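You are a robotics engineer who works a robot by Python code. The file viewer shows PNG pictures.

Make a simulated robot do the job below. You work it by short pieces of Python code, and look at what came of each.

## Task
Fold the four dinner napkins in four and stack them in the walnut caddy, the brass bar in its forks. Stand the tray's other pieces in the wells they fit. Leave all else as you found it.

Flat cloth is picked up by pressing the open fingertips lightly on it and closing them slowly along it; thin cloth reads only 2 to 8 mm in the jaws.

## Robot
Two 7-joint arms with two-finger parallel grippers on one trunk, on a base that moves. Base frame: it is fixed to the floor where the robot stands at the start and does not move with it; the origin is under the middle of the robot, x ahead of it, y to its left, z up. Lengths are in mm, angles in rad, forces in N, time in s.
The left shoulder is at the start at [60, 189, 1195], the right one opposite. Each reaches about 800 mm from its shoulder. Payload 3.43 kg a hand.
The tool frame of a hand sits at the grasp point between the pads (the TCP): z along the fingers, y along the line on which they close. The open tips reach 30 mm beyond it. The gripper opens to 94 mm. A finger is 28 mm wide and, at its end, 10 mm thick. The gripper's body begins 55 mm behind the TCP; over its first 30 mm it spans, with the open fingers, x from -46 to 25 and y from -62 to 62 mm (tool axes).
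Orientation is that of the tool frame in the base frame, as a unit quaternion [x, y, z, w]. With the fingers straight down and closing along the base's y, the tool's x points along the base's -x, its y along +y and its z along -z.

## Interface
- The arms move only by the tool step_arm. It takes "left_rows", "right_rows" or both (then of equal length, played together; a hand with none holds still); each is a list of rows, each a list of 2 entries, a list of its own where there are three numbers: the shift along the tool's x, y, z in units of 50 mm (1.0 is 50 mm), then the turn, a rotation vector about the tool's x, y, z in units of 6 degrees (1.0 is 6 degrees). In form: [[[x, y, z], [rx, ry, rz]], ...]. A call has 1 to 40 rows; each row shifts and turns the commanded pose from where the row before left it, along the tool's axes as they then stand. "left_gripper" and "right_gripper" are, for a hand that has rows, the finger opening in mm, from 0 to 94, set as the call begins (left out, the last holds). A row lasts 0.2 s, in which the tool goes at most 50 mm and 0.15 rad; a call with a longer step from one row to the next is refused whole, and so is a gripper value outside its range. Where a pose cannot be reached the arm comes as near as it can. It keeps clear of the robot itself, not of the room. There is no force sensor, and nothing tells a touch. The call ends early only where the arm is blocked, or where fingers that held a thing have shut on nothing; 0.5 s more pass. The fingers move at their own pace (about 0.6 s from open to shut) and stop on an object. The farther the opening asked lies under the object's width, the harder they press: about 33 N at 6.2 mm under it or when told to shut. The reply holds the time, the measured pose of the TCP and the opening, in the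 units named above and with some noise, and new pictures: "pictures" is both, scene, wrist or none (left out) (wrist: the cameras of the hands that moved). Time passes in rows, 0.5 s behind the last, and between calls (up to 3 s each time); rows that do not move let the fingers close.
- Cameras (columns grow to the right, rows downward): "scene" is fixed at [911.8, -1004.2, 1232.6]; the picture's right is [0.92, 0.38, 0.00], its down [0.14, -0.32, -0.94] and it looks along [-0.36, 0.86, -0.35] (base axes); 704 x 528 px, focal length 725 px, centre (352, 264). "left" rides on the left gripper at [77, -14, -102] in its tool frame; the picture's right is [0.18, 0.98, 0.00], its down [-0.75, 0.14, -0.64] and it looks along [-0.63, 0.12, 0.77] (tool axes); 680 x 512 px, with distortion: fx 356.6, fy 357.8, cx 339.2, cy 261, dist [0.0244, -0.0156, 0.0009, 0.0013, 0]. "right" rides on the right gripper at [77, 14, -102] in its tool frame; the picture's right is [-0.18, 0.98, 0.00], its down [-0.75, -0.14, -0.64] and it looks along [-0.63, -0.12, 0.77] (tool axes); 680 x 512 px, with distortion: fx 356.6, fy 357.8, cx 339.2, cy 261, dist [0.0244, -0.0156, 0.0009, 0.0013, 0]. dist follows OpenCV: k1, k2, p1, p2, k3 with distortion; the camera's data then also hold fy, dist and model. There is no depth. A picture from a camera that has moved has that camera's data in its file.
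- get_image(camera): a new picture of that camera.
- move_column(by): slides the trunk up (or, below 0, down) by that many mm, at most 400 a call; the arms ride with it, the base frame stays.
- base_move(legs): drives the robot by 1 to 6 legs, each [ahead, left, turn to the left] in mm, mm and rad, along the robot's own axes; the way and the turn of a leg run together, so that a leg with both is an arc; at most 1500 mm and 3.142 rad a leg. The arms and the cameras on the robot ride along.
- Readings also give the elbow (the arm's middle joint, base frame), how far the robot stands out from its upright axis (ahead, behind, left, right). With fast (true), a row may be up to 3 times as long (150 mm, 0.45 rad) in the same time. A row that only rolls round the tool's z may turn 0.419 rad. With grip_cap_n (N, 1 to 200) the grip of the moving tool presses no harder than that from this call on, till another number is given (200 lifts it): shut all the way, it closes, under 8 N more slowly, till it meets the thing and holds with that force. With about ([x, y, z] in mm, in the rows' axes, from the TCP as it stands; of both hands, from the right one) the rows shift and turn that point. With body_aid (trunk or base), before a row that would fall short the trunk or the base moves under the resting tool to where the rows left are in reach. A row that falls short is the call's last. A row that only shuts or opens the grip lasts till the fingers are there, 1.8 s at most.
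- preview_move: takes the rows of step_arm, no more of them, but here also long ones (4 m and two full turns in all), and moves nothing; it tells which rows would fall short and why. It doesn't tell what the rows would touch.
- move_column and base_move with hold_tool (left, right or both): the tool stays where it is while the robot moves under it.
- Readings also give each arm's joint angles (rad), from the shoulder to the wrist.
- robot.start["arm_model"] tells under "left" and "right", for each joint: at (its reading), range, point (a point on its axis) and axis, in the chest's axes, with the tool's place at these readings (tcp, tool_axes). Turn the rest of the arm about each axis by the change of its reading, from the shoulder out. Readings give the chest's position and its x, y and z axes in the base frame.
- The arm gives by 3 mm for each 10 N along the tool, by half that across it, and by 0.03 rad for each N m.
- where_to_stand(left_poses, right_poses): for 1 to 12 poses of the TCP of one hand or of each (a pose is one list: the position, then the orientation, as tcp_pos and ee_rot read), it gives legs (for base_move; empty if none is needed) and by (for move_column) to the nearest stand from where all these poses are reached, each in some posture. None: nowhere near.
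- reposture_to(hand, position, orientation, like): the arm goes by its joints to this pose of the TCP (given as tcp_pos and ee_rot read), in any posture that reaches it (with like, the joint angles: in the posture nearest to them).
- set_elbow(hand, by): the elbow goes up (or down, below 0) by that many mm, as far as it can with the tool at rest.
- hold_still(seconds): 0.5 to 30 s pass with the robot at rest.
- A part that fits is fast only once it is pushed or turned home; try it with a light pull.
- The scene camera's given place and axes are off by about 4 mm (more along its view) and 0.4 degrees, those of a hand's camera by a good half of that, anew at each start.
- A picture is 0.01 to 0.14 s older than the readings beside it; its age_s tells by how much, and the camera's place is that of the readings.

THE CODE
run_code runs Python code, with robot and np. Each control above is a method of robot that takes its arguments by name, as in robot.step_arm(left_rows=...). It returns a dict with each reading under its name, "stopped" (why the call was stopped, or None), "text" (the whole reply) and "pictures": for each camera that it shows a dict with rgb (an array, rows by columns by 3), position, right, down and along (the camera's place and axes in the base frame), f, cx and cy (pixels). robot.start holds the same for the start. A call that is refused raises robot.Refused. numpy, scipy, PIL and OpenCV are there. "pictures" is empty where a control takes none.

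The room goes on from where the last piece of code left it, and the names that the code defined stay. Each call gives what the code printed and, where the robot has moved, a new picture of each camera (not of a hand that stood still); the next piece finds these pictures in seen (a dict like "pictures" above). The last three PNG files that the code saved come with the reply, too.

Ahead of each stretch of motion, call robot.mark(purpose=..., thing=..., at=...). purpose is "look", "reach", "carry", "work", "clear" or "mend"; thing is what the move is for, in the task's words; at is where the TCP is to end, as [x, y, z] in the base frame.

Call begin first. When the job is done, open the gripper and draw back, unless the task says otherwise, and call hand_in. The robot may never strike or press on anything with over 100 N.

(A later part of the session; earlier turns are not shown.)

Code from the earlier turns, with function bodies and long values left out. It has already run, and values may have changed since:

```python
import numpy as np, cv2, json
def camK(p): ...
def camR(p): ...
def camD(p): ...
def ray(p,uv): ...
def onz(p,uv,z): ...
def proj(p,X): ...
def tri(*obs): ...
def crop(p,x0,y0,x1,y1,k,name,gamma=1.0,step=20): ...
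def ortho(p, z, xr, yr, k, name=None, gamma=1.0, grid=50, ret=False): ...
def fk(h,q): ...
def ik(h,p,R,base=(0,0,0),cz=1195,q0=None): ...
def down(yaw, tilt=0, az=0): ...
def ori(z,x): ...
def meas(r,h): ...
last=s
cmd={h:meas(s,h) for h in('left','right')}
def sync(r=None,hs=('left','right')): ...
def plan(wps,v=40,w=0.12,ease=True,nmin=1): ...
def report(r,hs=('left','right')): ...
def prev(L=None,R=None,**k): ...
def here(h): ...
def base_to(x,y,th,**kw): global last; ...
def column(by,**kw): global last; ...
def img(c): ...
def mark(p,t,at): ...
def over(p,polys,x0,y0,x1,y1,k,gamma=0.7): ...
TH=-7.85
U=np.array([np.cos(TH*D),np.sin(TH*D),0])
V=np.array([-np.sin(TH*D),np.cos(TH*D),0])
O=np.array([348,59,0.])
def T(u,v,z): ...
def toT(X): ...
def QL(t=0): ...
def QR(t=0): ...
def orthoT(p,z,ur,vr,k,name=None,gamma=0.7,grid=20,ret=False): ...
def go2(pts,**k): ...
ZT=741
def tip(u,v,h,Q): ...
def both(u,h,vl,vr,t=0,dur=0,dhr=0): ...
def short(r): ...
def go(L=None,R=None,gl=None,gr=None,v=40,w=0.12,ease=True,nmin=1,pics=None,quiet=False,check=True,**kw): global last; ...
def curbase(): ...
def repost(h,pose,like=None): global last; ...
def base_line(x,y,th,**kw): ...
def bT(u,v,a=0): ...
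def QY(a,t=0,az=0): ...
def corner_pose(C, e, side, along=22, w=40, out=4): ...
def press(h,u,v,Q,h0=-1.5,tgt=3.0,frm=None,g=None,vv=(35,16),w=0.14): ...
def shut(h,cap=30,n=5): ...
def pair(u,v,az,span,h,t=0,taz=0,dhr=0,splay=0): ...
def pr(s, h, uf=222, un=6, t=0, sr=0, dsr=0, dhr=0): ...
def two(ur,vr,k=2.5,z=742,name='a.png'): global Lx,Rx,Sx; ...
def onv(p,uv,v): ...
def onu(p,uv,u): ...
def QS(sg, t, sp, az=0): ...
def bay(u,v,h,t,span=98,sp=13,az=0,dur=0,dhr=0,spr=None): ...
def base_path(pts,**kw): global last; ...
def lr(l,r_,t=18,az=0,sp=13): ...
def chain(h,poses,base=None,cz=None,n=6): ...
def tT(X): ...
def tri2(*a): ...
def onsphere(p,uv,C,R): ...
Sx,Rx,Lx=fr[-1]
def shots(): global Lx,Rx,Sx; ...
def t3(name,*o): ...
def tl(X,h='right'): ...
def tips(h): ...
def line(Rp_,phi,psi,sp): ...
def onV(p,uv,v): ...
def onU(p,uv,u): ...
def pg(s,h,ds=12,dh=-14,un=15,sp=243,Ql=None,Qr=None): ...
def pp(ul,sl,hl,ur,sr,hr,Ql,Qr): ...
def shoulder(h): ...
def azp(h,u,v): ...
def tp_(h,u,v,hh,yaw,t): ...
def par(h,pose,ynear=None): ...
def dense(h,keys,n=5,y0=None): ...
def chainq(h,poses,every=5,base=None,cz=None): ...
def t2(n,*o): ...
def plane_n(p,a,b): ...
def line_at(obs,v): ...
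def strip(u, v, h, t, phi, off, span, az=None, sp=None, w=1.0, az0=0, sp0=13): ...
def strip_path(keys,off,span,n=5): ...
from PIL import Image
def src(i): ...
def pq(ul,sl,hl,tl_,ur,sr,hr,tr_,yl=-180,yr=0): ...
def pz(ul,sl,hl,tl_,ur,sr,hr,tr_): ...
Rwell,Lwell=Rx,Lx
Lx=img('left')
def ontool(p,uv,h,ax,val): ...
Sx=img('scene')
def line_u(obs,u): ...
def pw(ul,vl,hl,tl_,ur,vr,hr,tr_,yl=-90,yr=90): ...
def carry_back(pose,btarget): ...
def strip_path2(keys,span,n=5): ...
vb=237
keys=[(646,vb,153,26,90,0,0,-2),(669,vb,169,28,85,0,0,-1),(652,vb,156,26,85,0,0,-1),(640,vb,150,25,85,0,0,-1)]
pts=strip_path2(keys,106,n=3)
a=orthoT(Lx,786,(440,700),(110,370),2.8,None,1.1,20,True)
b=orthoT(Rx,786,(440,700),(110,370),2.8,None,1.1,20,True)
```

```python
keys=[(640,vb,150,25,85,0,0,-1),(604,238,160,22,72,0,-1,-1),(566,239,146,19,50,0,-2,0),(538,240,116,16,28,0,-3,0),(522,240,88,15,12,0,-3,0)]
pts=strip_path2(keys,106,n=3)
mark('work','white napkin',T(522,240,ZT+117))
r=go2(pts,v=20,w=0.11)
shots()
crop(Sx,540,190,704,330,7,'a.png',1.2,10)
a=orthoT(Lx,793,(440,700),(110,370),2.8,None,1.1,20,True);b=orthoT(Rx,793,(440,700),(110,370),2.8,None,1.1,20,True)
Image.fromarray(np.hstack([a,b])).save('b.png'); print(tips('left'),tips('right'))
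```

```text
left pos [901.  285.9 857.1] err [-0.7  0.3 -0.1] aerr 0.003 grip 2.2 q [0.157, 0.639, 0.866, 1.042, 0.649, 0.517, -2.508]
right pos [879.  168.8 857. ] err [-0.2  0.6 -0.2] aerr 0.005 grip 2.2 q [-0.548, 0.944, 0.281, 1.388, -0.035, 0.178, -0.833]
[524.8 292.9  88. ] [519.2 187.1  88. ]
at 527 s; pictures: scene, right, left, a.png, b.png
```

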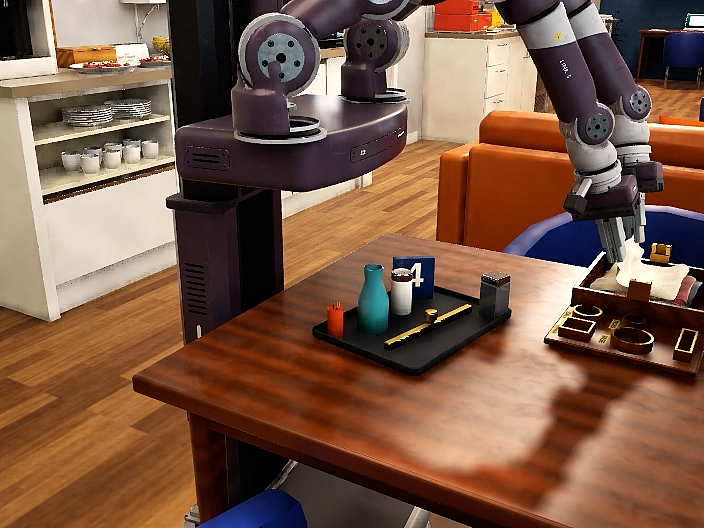

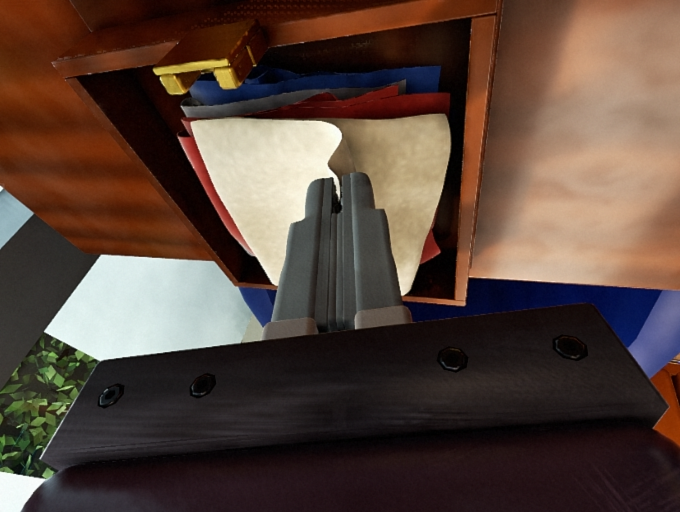

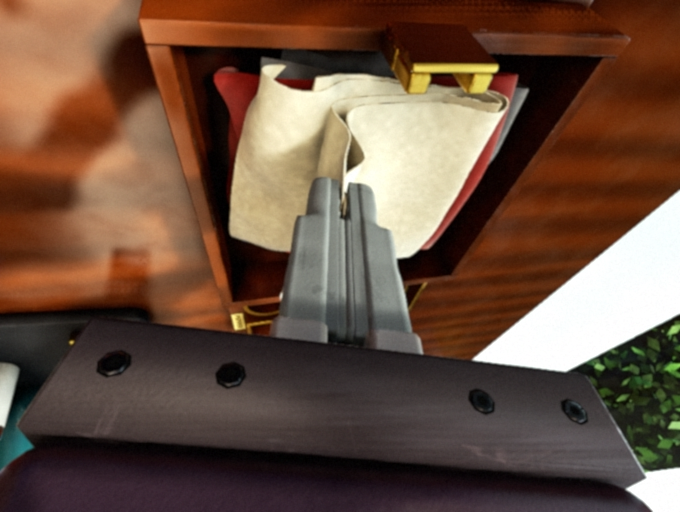

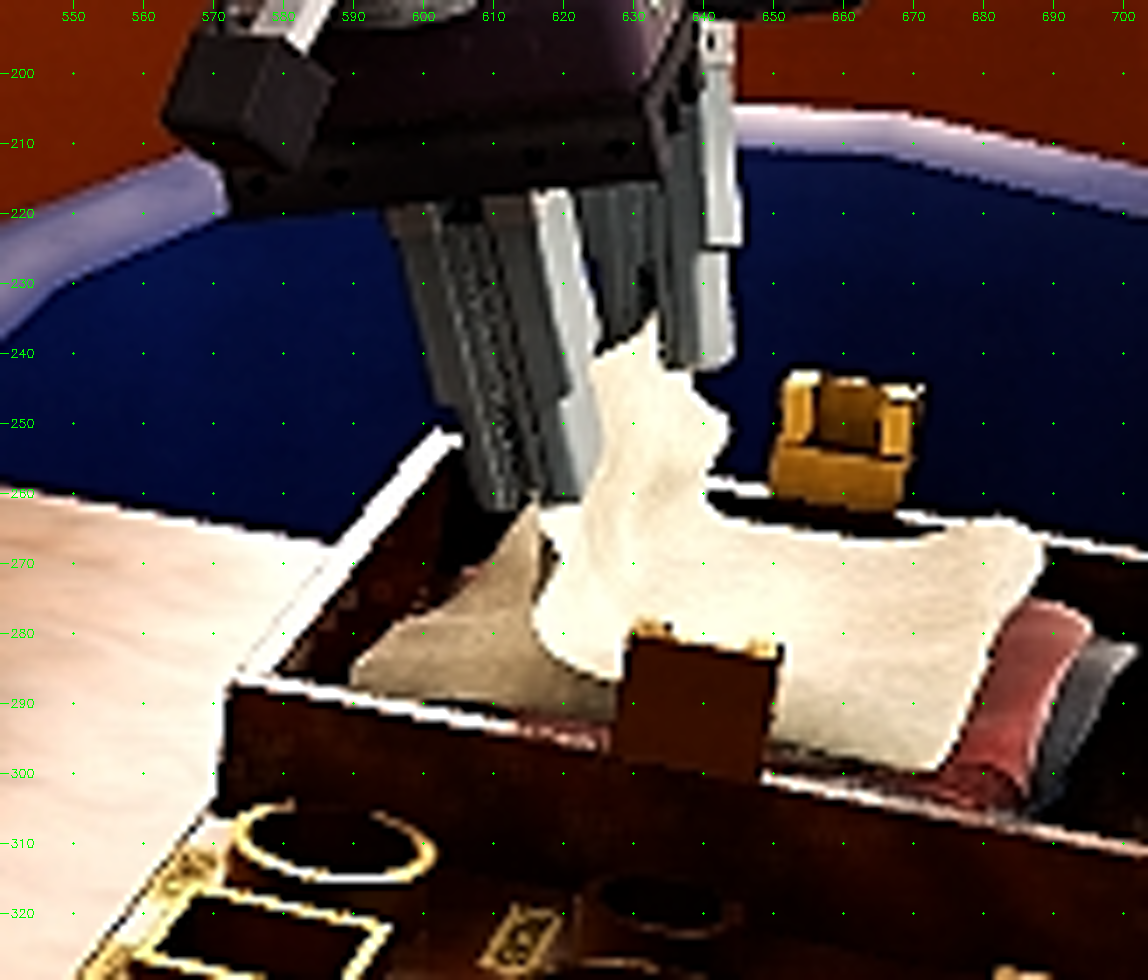

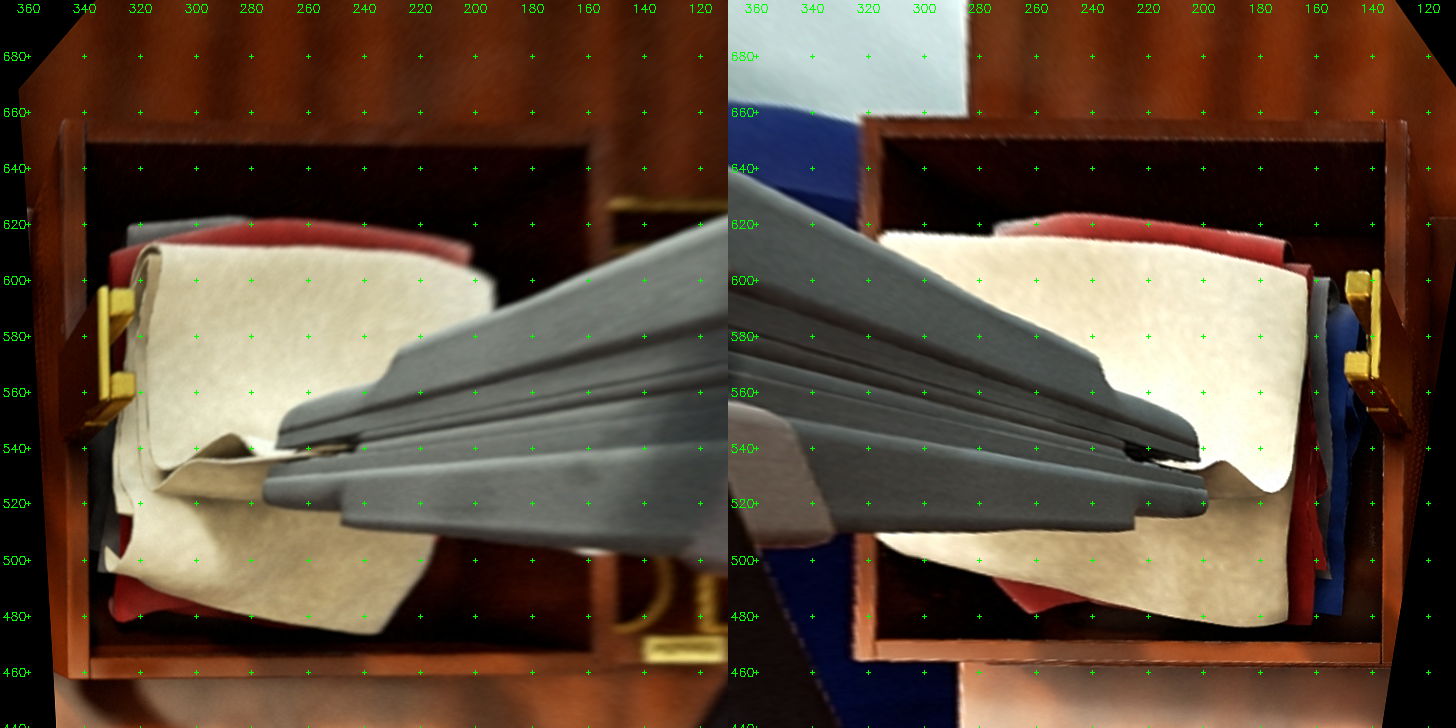

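```python
keys=[(522,240,88,15,12,0,-3,0),(513,240,76,15,8,0,-2,0)]
pts=strip_path2(keys,106,n=1)
mark('work','white napkin',T(513,240,ZT+105))
r=go2(pts,v=14,w=0.11,quiet=True)
mark('clear','white napkin',T(440,205,ZT+200))
go2([(cmd['left'],cmd['right'])],gl=24,gr=24,nmin=1,ease=False,check=False,quiet=True)
r=go2([(tip(498,294,110,QS(1,13,13,-3)),tip(495,186,108,QS(-1,13,13,-3))),(tip(450,275,170,QS(1,4,4,-5)),tip(470,70,170,QS(-1,4,4,-5)))],v=[22,40])
shots(); Bw=(Sx,Rx,Lx)
crop(Sx,520,190,704,330,6,'a.png',1.1,10)
a=orthoT(Lx,793,(440,700),(110,370),2.8,None,1.1,20,True);b=orthoT(Rx,793,(440,700),(110,370),2.8,None,1.1,20,True)
Image.fromarray(np.hstack([a,b])).save('b.png')
```

```text
left pos [828.8 272.6 940.9] err [-1.   0.1  0. ] aerr 0.009 grip 24.4 q [0.044, 0.293, 0.805, 1.428, 0.162, 0.564, -1.979]
right pos [820.   63.1 941. ] err [-0.7  0.5  0.1] aerr 0.005 grip 24.1 q [-0.396, 0.59, 0.297, 1.702, 0.049, 0.45, -0.997]
at 530 s; pictures: scene, right, left, a.png, b.png
```

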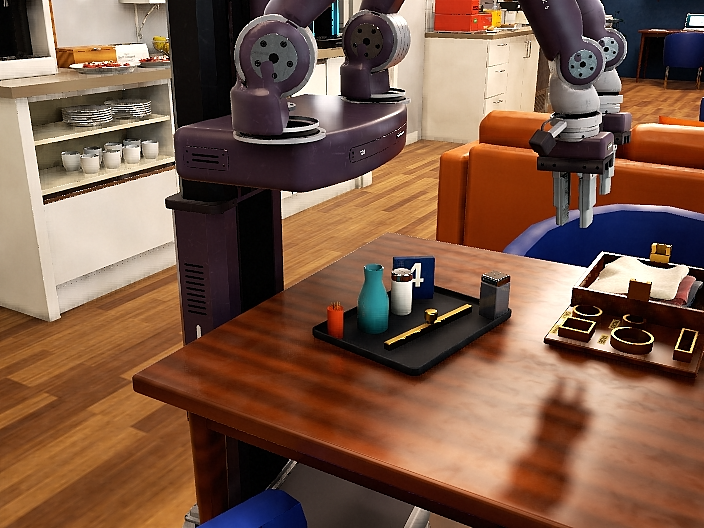

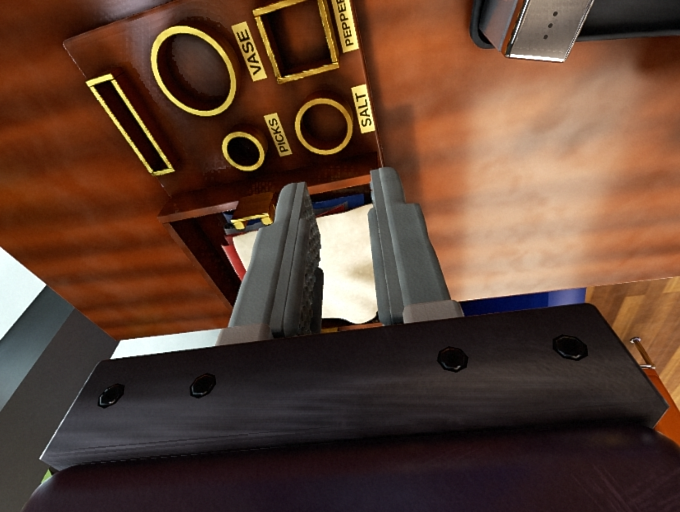

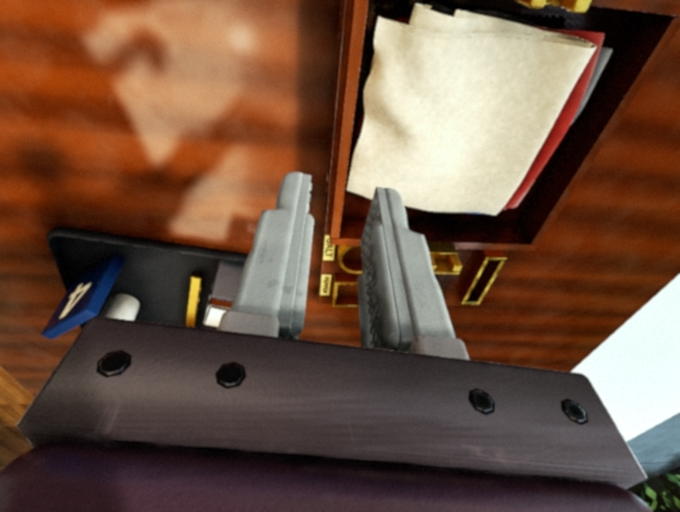

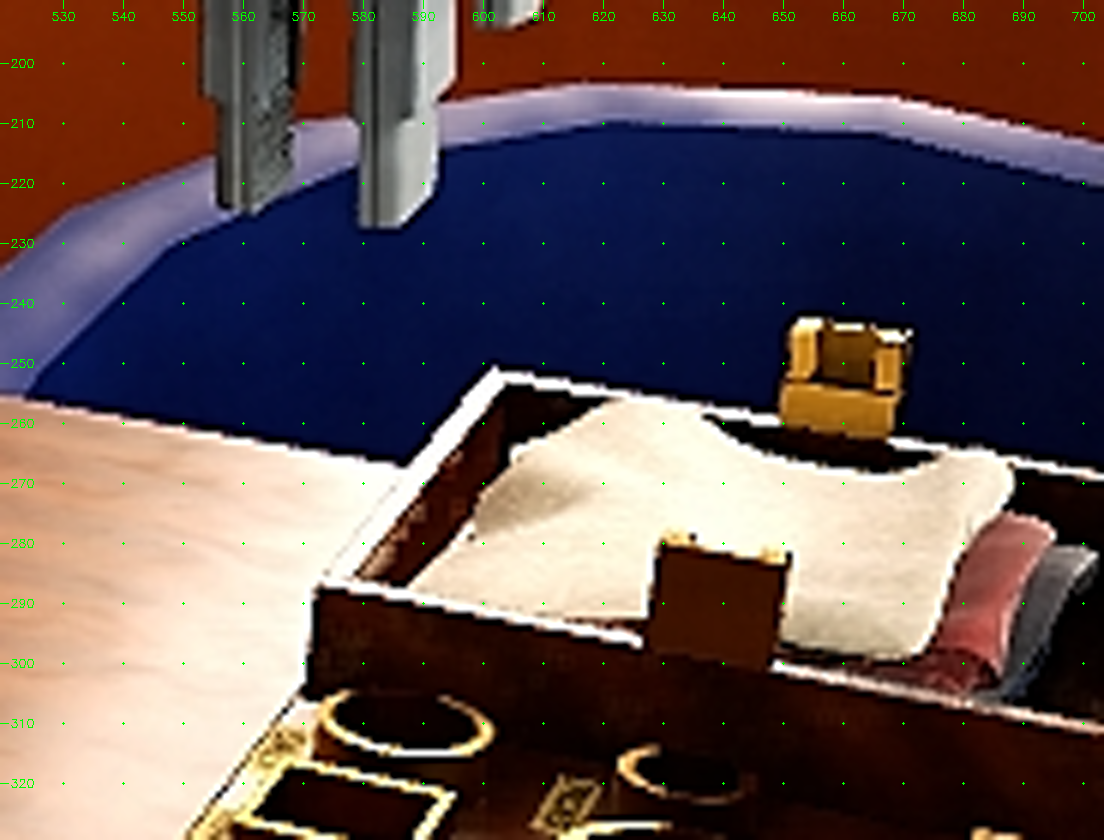

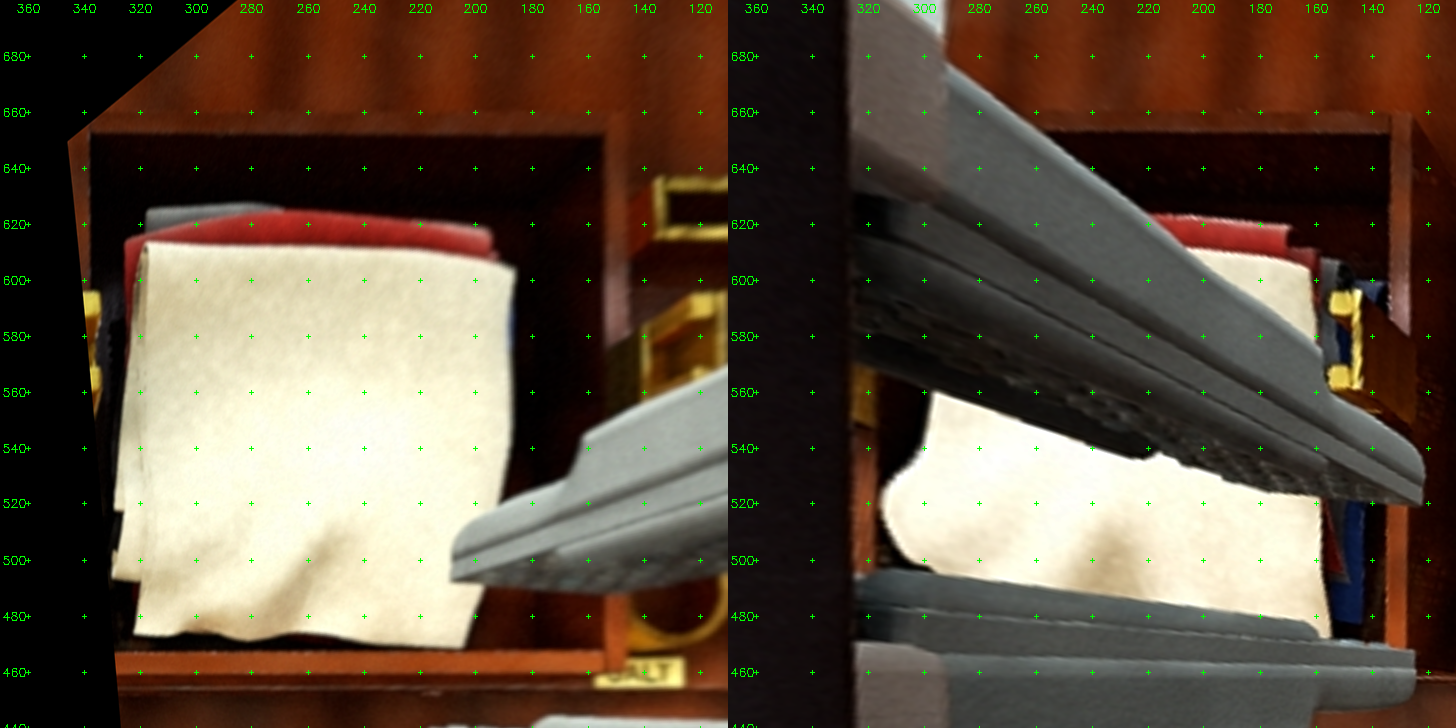

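```python
crop(Sx,305,245,520,385,6,'a.png',0.8,10)
crop(Rx,60,0,400,240,4,'b.png',0.7,20)
crop(Sx,540,230,704,385,8,'c.png',0.7,10)
print(tT(np.array(last['chest position'])),last['stands out'],shoulder('left'),shoulder('right'))
```

```text
[ 17.5  26.9 411.4] [510.0, 240.0, 300.0, 270.0] [ 48.  221.9] [  98.5 -152.7]
at 530 s; pictures: a.png, b.png, c.png
```

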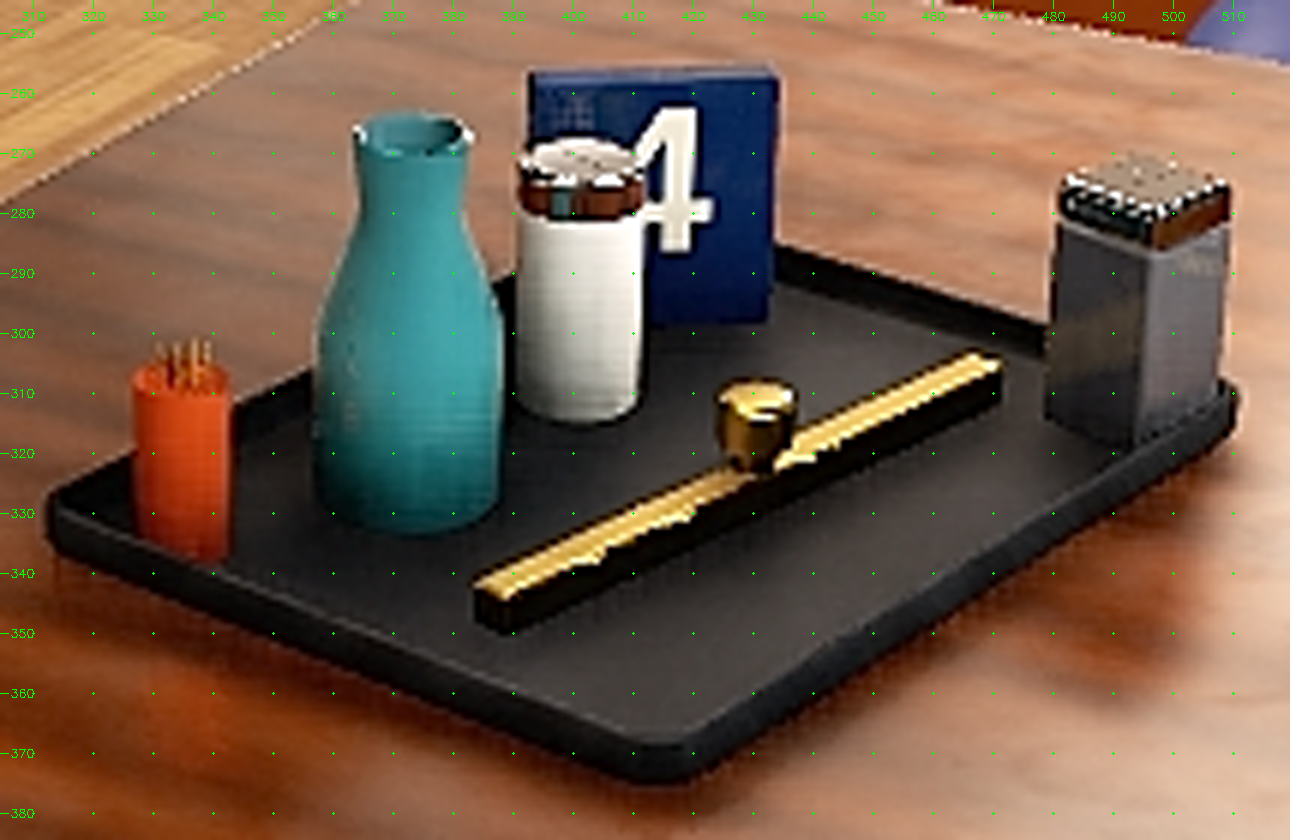

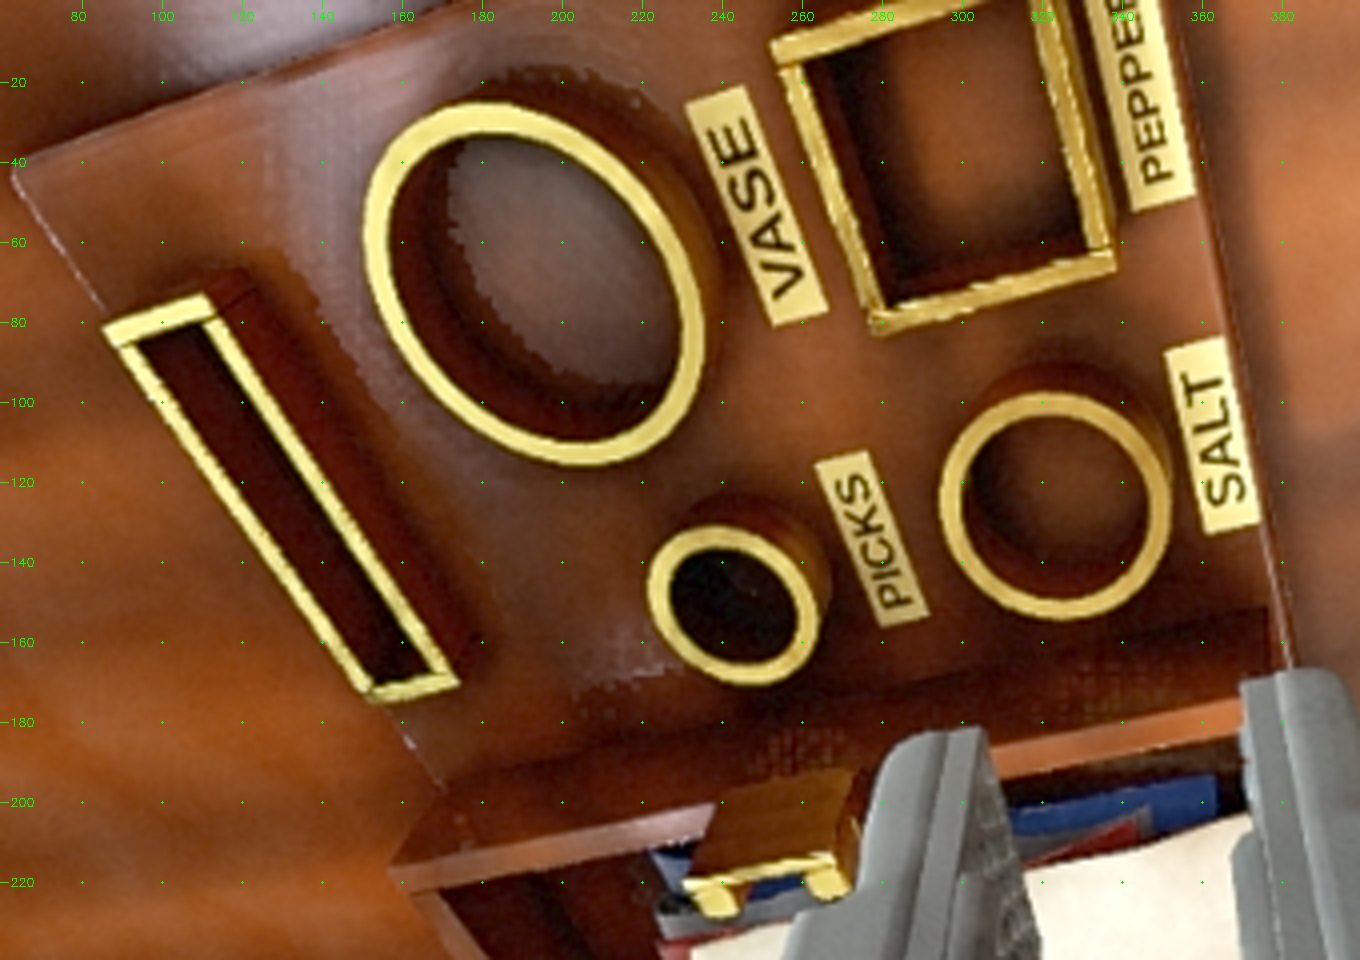

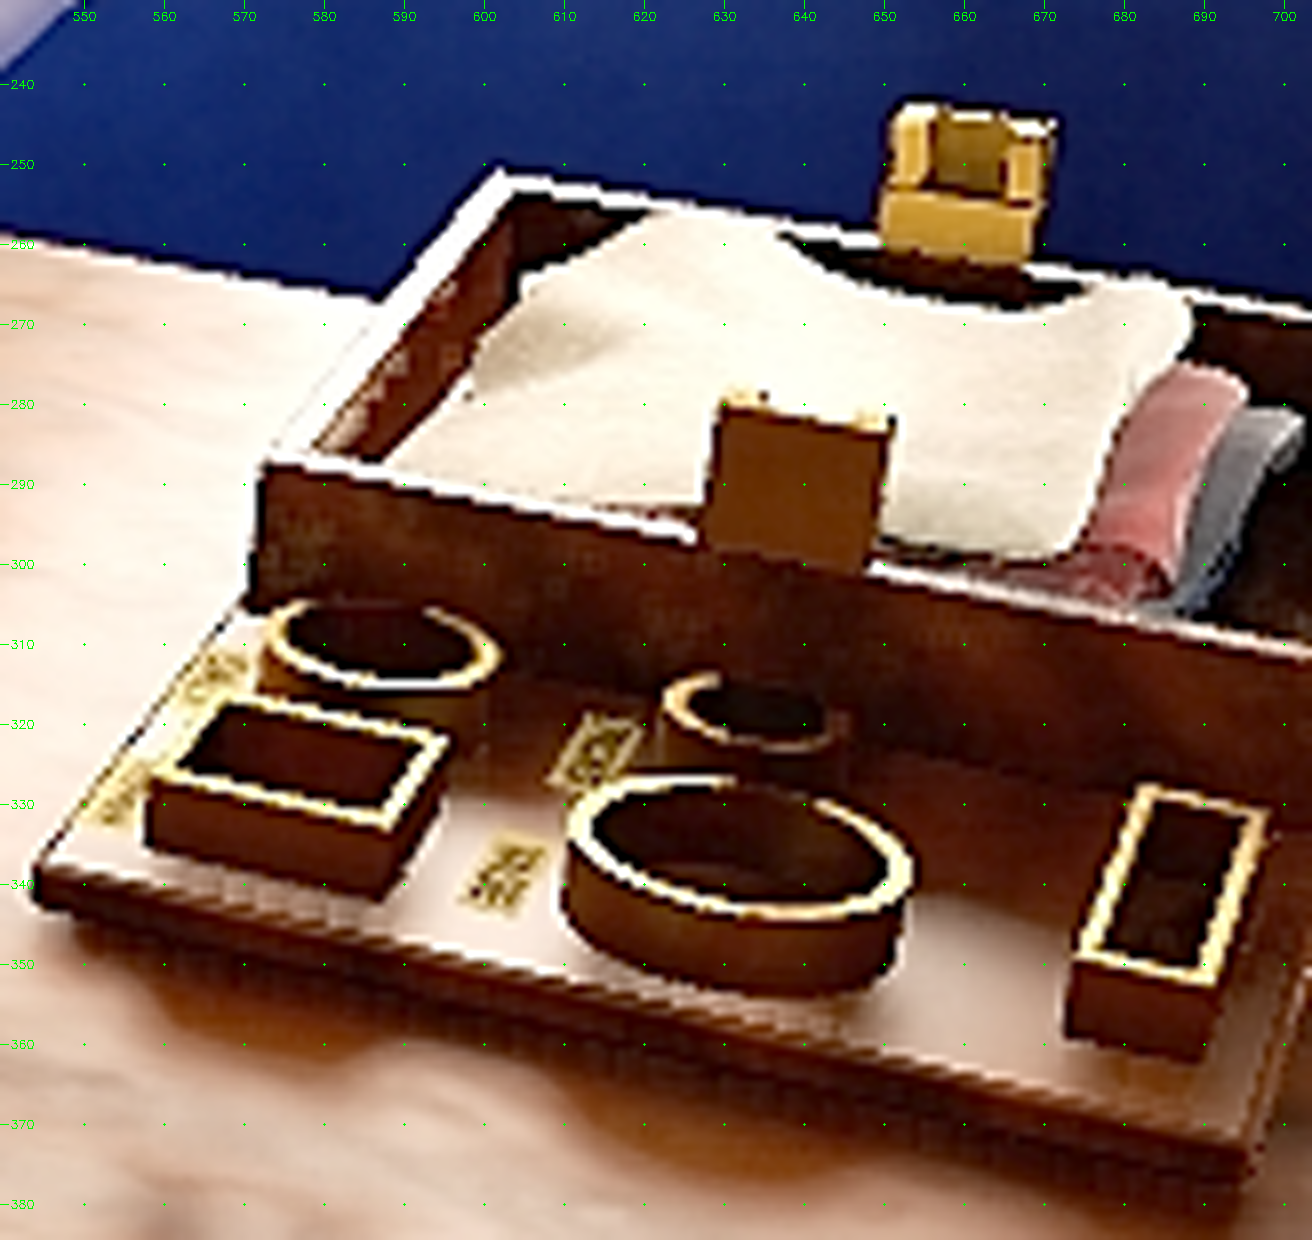

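```python
import inspect
shots()
Image.fromarray(cv2.resize(Sx['rgb'],None,fx=1.6,fy=1.6,interpolation=cv2.INTER_CUBIC)).save('s.png')
Image.fromarray(cv2.resize(Rx['rgb'],None,fx=1.6,fy=1.6,interpolation=cv2.INTER_CUBIC)).save('r.png')
Image.fromarray(cv2.resize(Lx['rgb'],None,fx=1.6,fy=1.6,interpolation=cv2.INTER_CUBIC)).save('l.png')
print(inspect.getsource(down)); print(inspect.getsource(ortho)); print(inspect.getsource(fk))
print(TH, O, U, V)
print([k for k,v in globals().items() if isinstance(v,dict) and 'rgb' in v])
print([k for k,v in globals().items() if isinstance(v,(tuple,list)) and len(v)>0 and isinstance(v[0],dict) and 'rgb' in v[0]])
```

```text
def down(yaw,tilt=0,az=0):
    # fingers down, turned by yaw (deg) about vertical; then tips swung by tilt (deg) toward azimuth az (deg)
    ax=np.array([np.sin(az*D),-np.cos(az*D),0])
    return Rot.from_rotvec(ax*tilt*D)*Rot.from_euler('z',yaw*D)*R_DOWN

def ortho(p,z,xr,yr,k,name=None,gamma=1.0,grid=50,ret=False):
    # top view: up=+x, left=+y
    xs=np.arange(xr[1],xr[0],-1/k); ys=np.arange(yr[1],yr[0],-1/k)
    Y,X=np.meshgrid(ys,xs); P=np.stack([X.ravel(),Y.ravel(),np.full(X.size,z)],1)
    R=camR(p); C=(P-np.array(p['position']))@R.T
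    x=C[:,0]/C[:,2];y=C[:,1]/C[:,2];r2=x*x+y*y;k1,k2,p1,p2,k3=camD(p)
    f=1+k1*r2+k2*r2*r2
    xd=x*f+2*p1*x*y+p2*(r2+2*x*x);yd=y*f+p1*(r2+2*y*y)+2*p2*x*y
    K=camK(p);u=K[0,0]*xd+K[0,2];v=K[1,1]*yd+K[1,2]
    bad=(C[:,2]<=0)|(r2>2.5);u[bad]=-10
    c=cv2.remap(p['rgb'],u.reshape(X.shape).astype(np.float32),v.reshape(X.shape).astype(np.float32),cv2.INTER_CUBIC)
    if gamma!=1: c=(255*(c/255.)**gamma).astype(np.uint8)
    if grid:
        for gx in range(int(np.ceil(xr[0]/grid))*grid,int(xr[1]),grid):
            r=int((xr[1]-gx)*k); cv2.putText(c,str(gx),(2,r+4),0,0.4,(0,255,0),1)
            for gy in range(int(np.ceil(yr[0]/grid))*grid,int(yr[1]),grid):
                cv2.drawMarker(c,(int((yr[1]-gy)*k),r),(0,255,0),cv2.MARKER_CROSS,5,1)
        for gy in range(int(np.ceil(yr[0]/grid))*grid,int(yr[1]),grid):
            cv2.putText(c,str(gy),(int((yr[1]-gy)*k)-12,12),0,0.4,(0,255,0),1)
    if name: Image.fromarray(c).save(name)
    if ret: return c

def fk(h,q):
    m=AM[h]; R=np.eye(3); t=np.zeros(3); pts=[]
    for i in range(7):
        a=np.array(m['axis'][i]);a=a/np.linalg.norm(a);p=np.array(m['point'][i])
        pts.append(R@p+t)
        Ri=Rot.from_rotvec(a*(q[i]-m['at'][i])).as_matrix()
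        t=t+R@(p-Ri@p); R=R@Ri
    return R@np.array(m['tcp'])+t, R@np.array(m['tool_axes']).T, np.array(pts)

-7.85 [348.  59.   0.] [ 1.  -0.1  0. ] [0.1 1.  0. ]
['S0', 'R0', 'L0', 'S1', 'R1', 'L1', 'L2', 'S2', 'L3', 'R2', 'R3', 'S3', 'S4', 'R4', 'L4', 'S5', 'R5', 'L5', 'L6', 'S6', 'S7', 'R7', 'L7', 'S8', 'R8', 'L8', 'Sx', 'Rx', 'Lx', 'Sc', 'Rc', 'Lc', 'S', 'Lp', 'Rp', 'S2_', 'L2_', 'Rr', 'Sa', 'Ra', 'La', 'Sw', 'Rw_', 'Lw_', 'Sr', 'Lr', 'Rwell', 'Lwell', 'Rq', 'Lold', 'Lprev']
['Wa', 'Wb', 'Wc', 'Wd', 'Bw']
at 530 s; pictures: s.png, r.png, l.png
```

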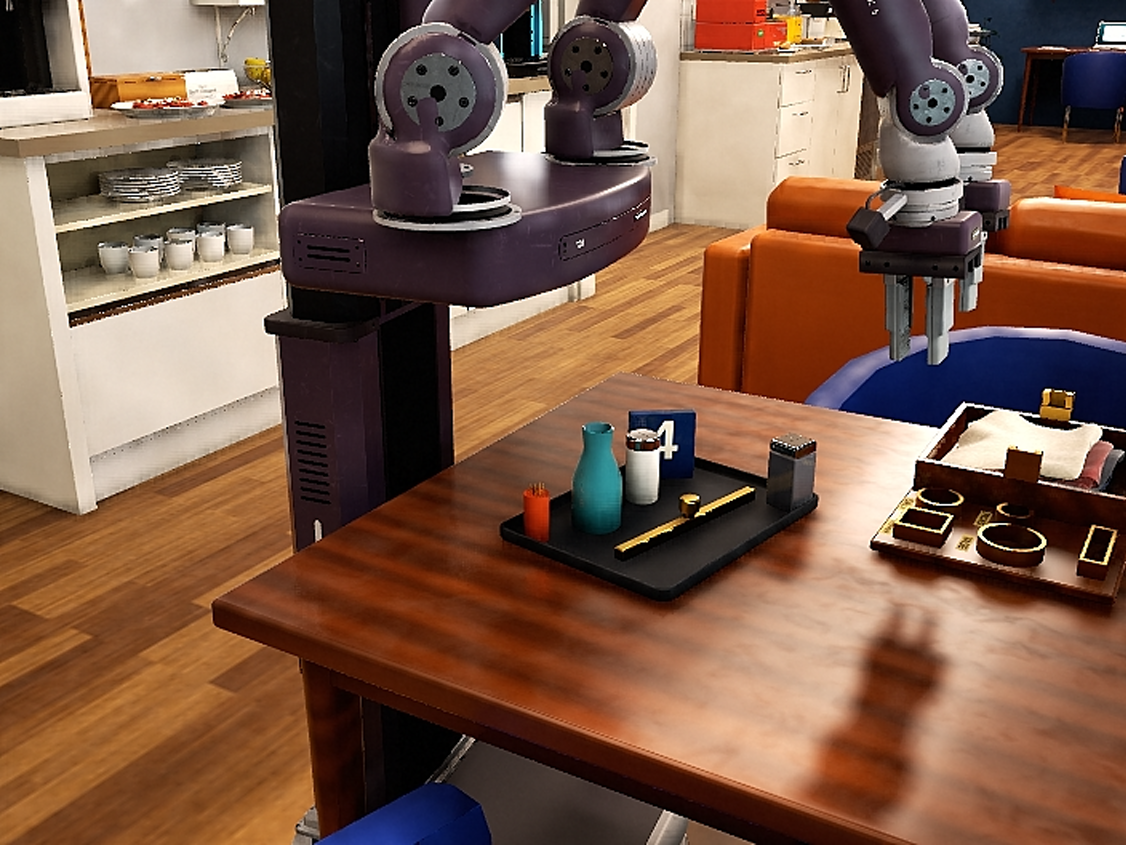

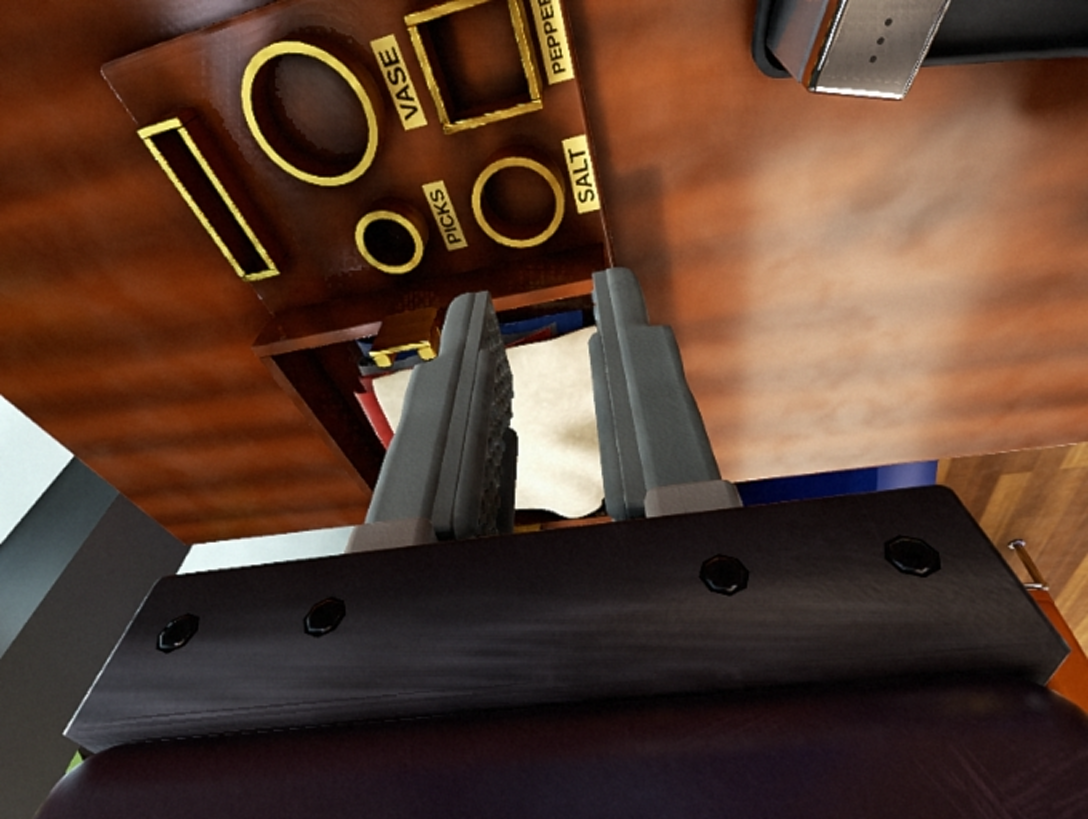

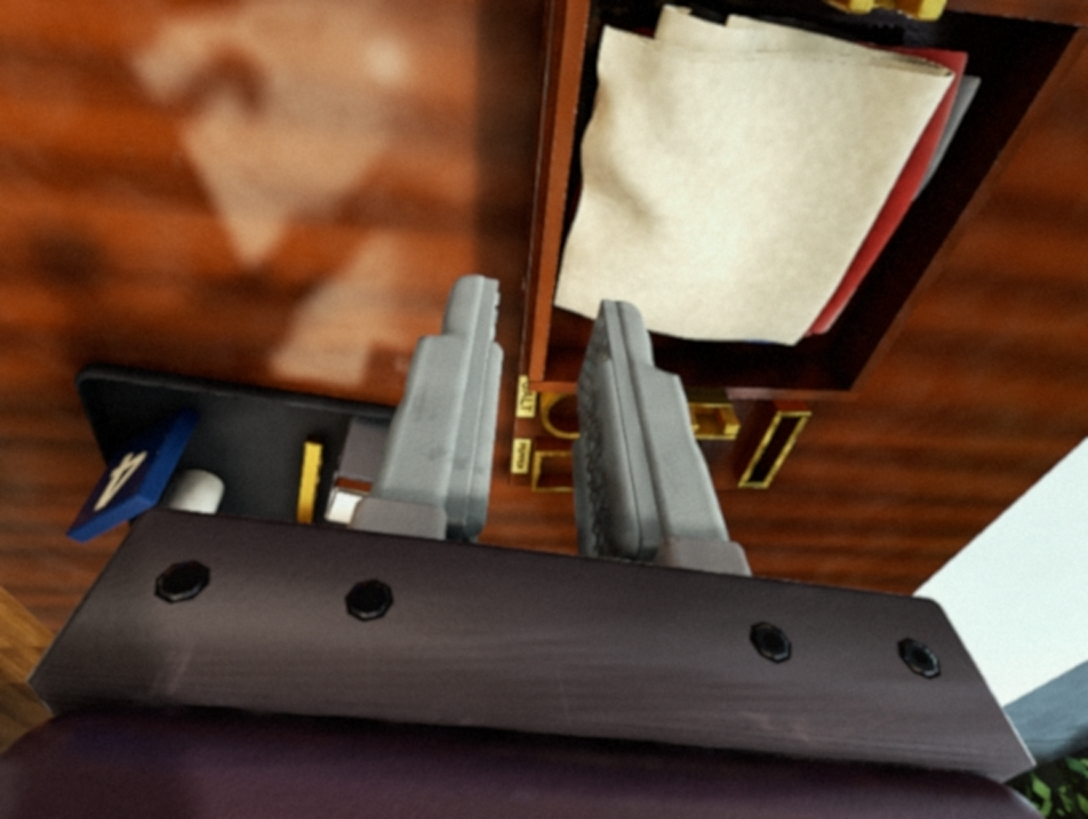

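```python
crop(Sx,300,240,530,385,5,'a.png',0.8,20)
crop(Sx,530,225,704,385,6,'b.png',0.7,20)
crop(Rx,210,170,310,250,10,'c.png',0.7,10)
```

```text
at 530 s; pictures: a.png, b.png, c.png
```

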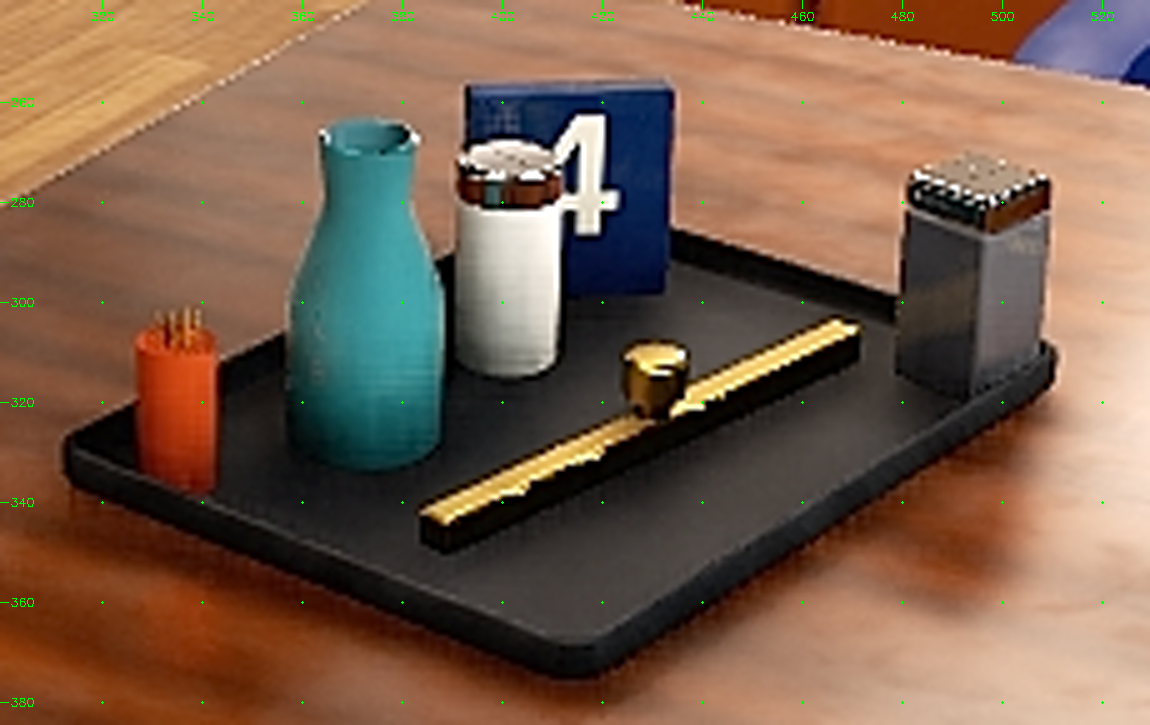

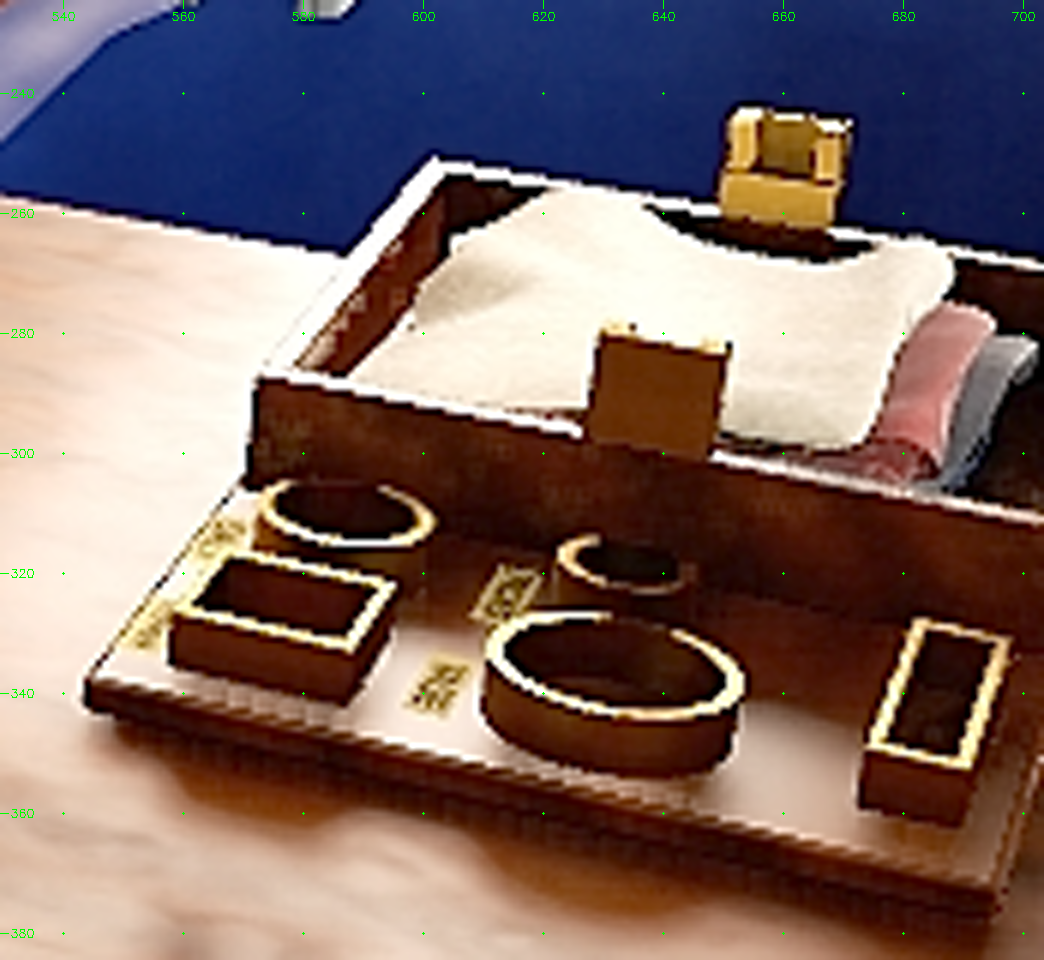

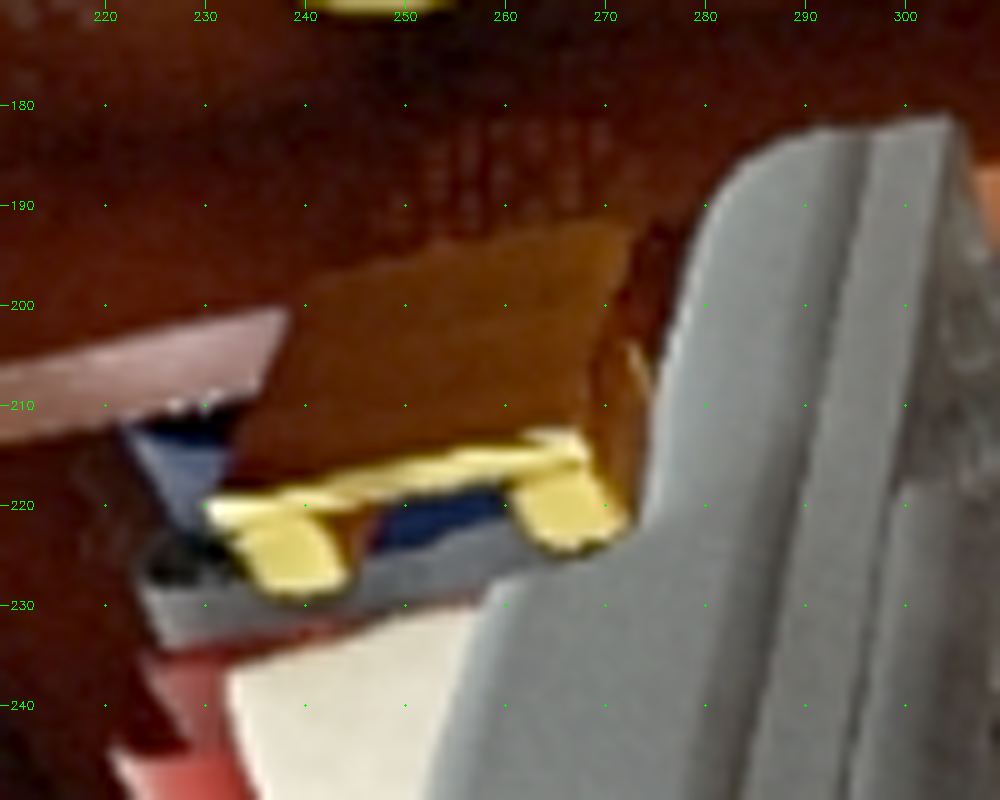

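```python
allp={k:v for k,v in globals().items() if isinstance(v,dict) and 'rgb' in v}
for k in ['Wa','Wb','Wc','Wd','Bw']:
    for i,p in enumerate(globals()[k]):
        if isinstance(p,dict) and 'rgb' in p: allp[k+str(i)]=p
pts={'fR':T(565,140,ZT+75),'fL':T(565,333,ZT+75),'knob':T(302,-45,ZT+25)}
for k,p in allp.items():
    if p['rgb'].shape[1]!=680: continue
    s=''
    for n,X in pts.items():
        d=X-np.array(p['position']); z=d@np.array(p['along'])
        if z>0:
            uv=proj(p,X)[0]
            if 0<uv[0]<680 and 0<uv[1]<330 and z/np.linalg.norm(d)>0.6: s+=' %s %s d%d'%(n,uv.round(),np.linalg.norm(d))
    print(k,tT(p['position']),s)
```

```text
R0 [ -39.3 -275.8  358.6]  knob [533. 292.] d530
L0 [ 24.3  97.6 297.3]  knob [107. 251.] d414
R1 [ 108.  -343.4  240.4]  knob [652. 304.] d415
L1 [ 135.  -132.5  253.1]  knob [615. 125.] d295
L2 [ 143.3 -130.   133.6] 
L3 [117.2 -78.4 273. ]  knob [629.  70.] d311
R2 [ 108.3 -343.2  241.4]  knob [652. 303.] d416
R3 [ 220.8 -331.6  216.5] 
R4 [  23.1 -212.7  441.2]  fR [ 45. 328.] d743 knob [152. 181.] d528
L4 [ 23.  154.4 442.5]  knob [517. 202.] d540
R5 [  15.  -313.4  264. ] 
L5 [-18.3  74.4 257.4] 
L6 [  2.1 -75.9 182.6] 
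R7 [ 170.8 -458.6  191.3] 
L7 [ -21.6 -222.9  227.4] 
R8 [ -51.4 -210.9  260. ] 
L8 [ 302.1 -208.7  253.3] 
Rx [439.5 -15.5 293.6]  fR [255. 227.] d296
Lx [431.8 363.6 295.4]  fR [444. 270.] d341 fL [554.  19.] d259
Rc [377.7  79.4 447.9]  fL [299. 127.] d488
Lc [375.3 388.4 438. ]  fR [385. 136.] d479 knob [183. 215.] d603
Lp [439.7 314.2 327.8]  fR [401. 230.] d331 knob [135. 316.] d489
Rp [ 91.7 147.8 123.3]  fL [ 73. 233.] d510
L2_ [530.2 -52.2 474.7]  knob [ 59. 235.] d504
Rr [409.7  23.7 293.6]  fR [197. 195.] d292
Ra [-172.2   64.8  118.7]  fL [360.  22.] d785
La [-174.5  394.2  119.3]  fR [319.  17.] d783 knob [260. 186.] d654
Rw_ [ 23.1  64.1 423.4]  fL [ 95. 142.] d698
Lw_ [ 18.8 373.  443.1]  fR [585. 119.] d698 knob [382. 195.] d655
Lr [423.7 388.1 295.8]  fR [447. 288.] d360 fL [548.  69.] d267
Rwell [408.3  24.8 293.3]  fR [196. 193.] d292
Lwell [422.2 387.4 295.6]  fR [446. 288.] d360 fL [549.  70.] d268
Rq [100.7 147.8 112.9]  fL [ 67. 240.] d501
Lold [  1.6 312.  180.9] 
Lprev [  1.6 312.2 180.9] 
Wa1 [152.9  20.7 292.9] 
Wa2 [174.8 383.4 294.9] 
Wb1 [ 10.5 282.5 293.6] 
Wb2 [-198.1  580.3  295.5] 
Wc1 [ 24.2 144.  178.5]  fL [113. 186.] d582
Wc2 [-103.   372.4  243.3] 
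Wd1 [166.9 155.7 162.9] 
Wd2 [  1.6 312.  180.9] 
Bw1 [439.5 -15.5 293.6]  fR [255. 227.] d296
Bw2 [431.8 363.6 295.4]  fR [444. 270.] d341 fL [554.  19.] d259
at 530 s; pictures: none, as the robot has not moved
```

```python
crop(Lwell,490,10,620,110,8,'a.png',0.7,10)
crop(Lwell,390,240,500,330,9,'b.png',0.7,10)
Image.fromarray(cv2.resize(Rwell['rgb'],None,fx=1.6,fy=1.6,interpolation=cv2.INTER_CUBIC)).save('c.png')
```

```text
at 530 s; pictures: a.png, b.png, c.png
```

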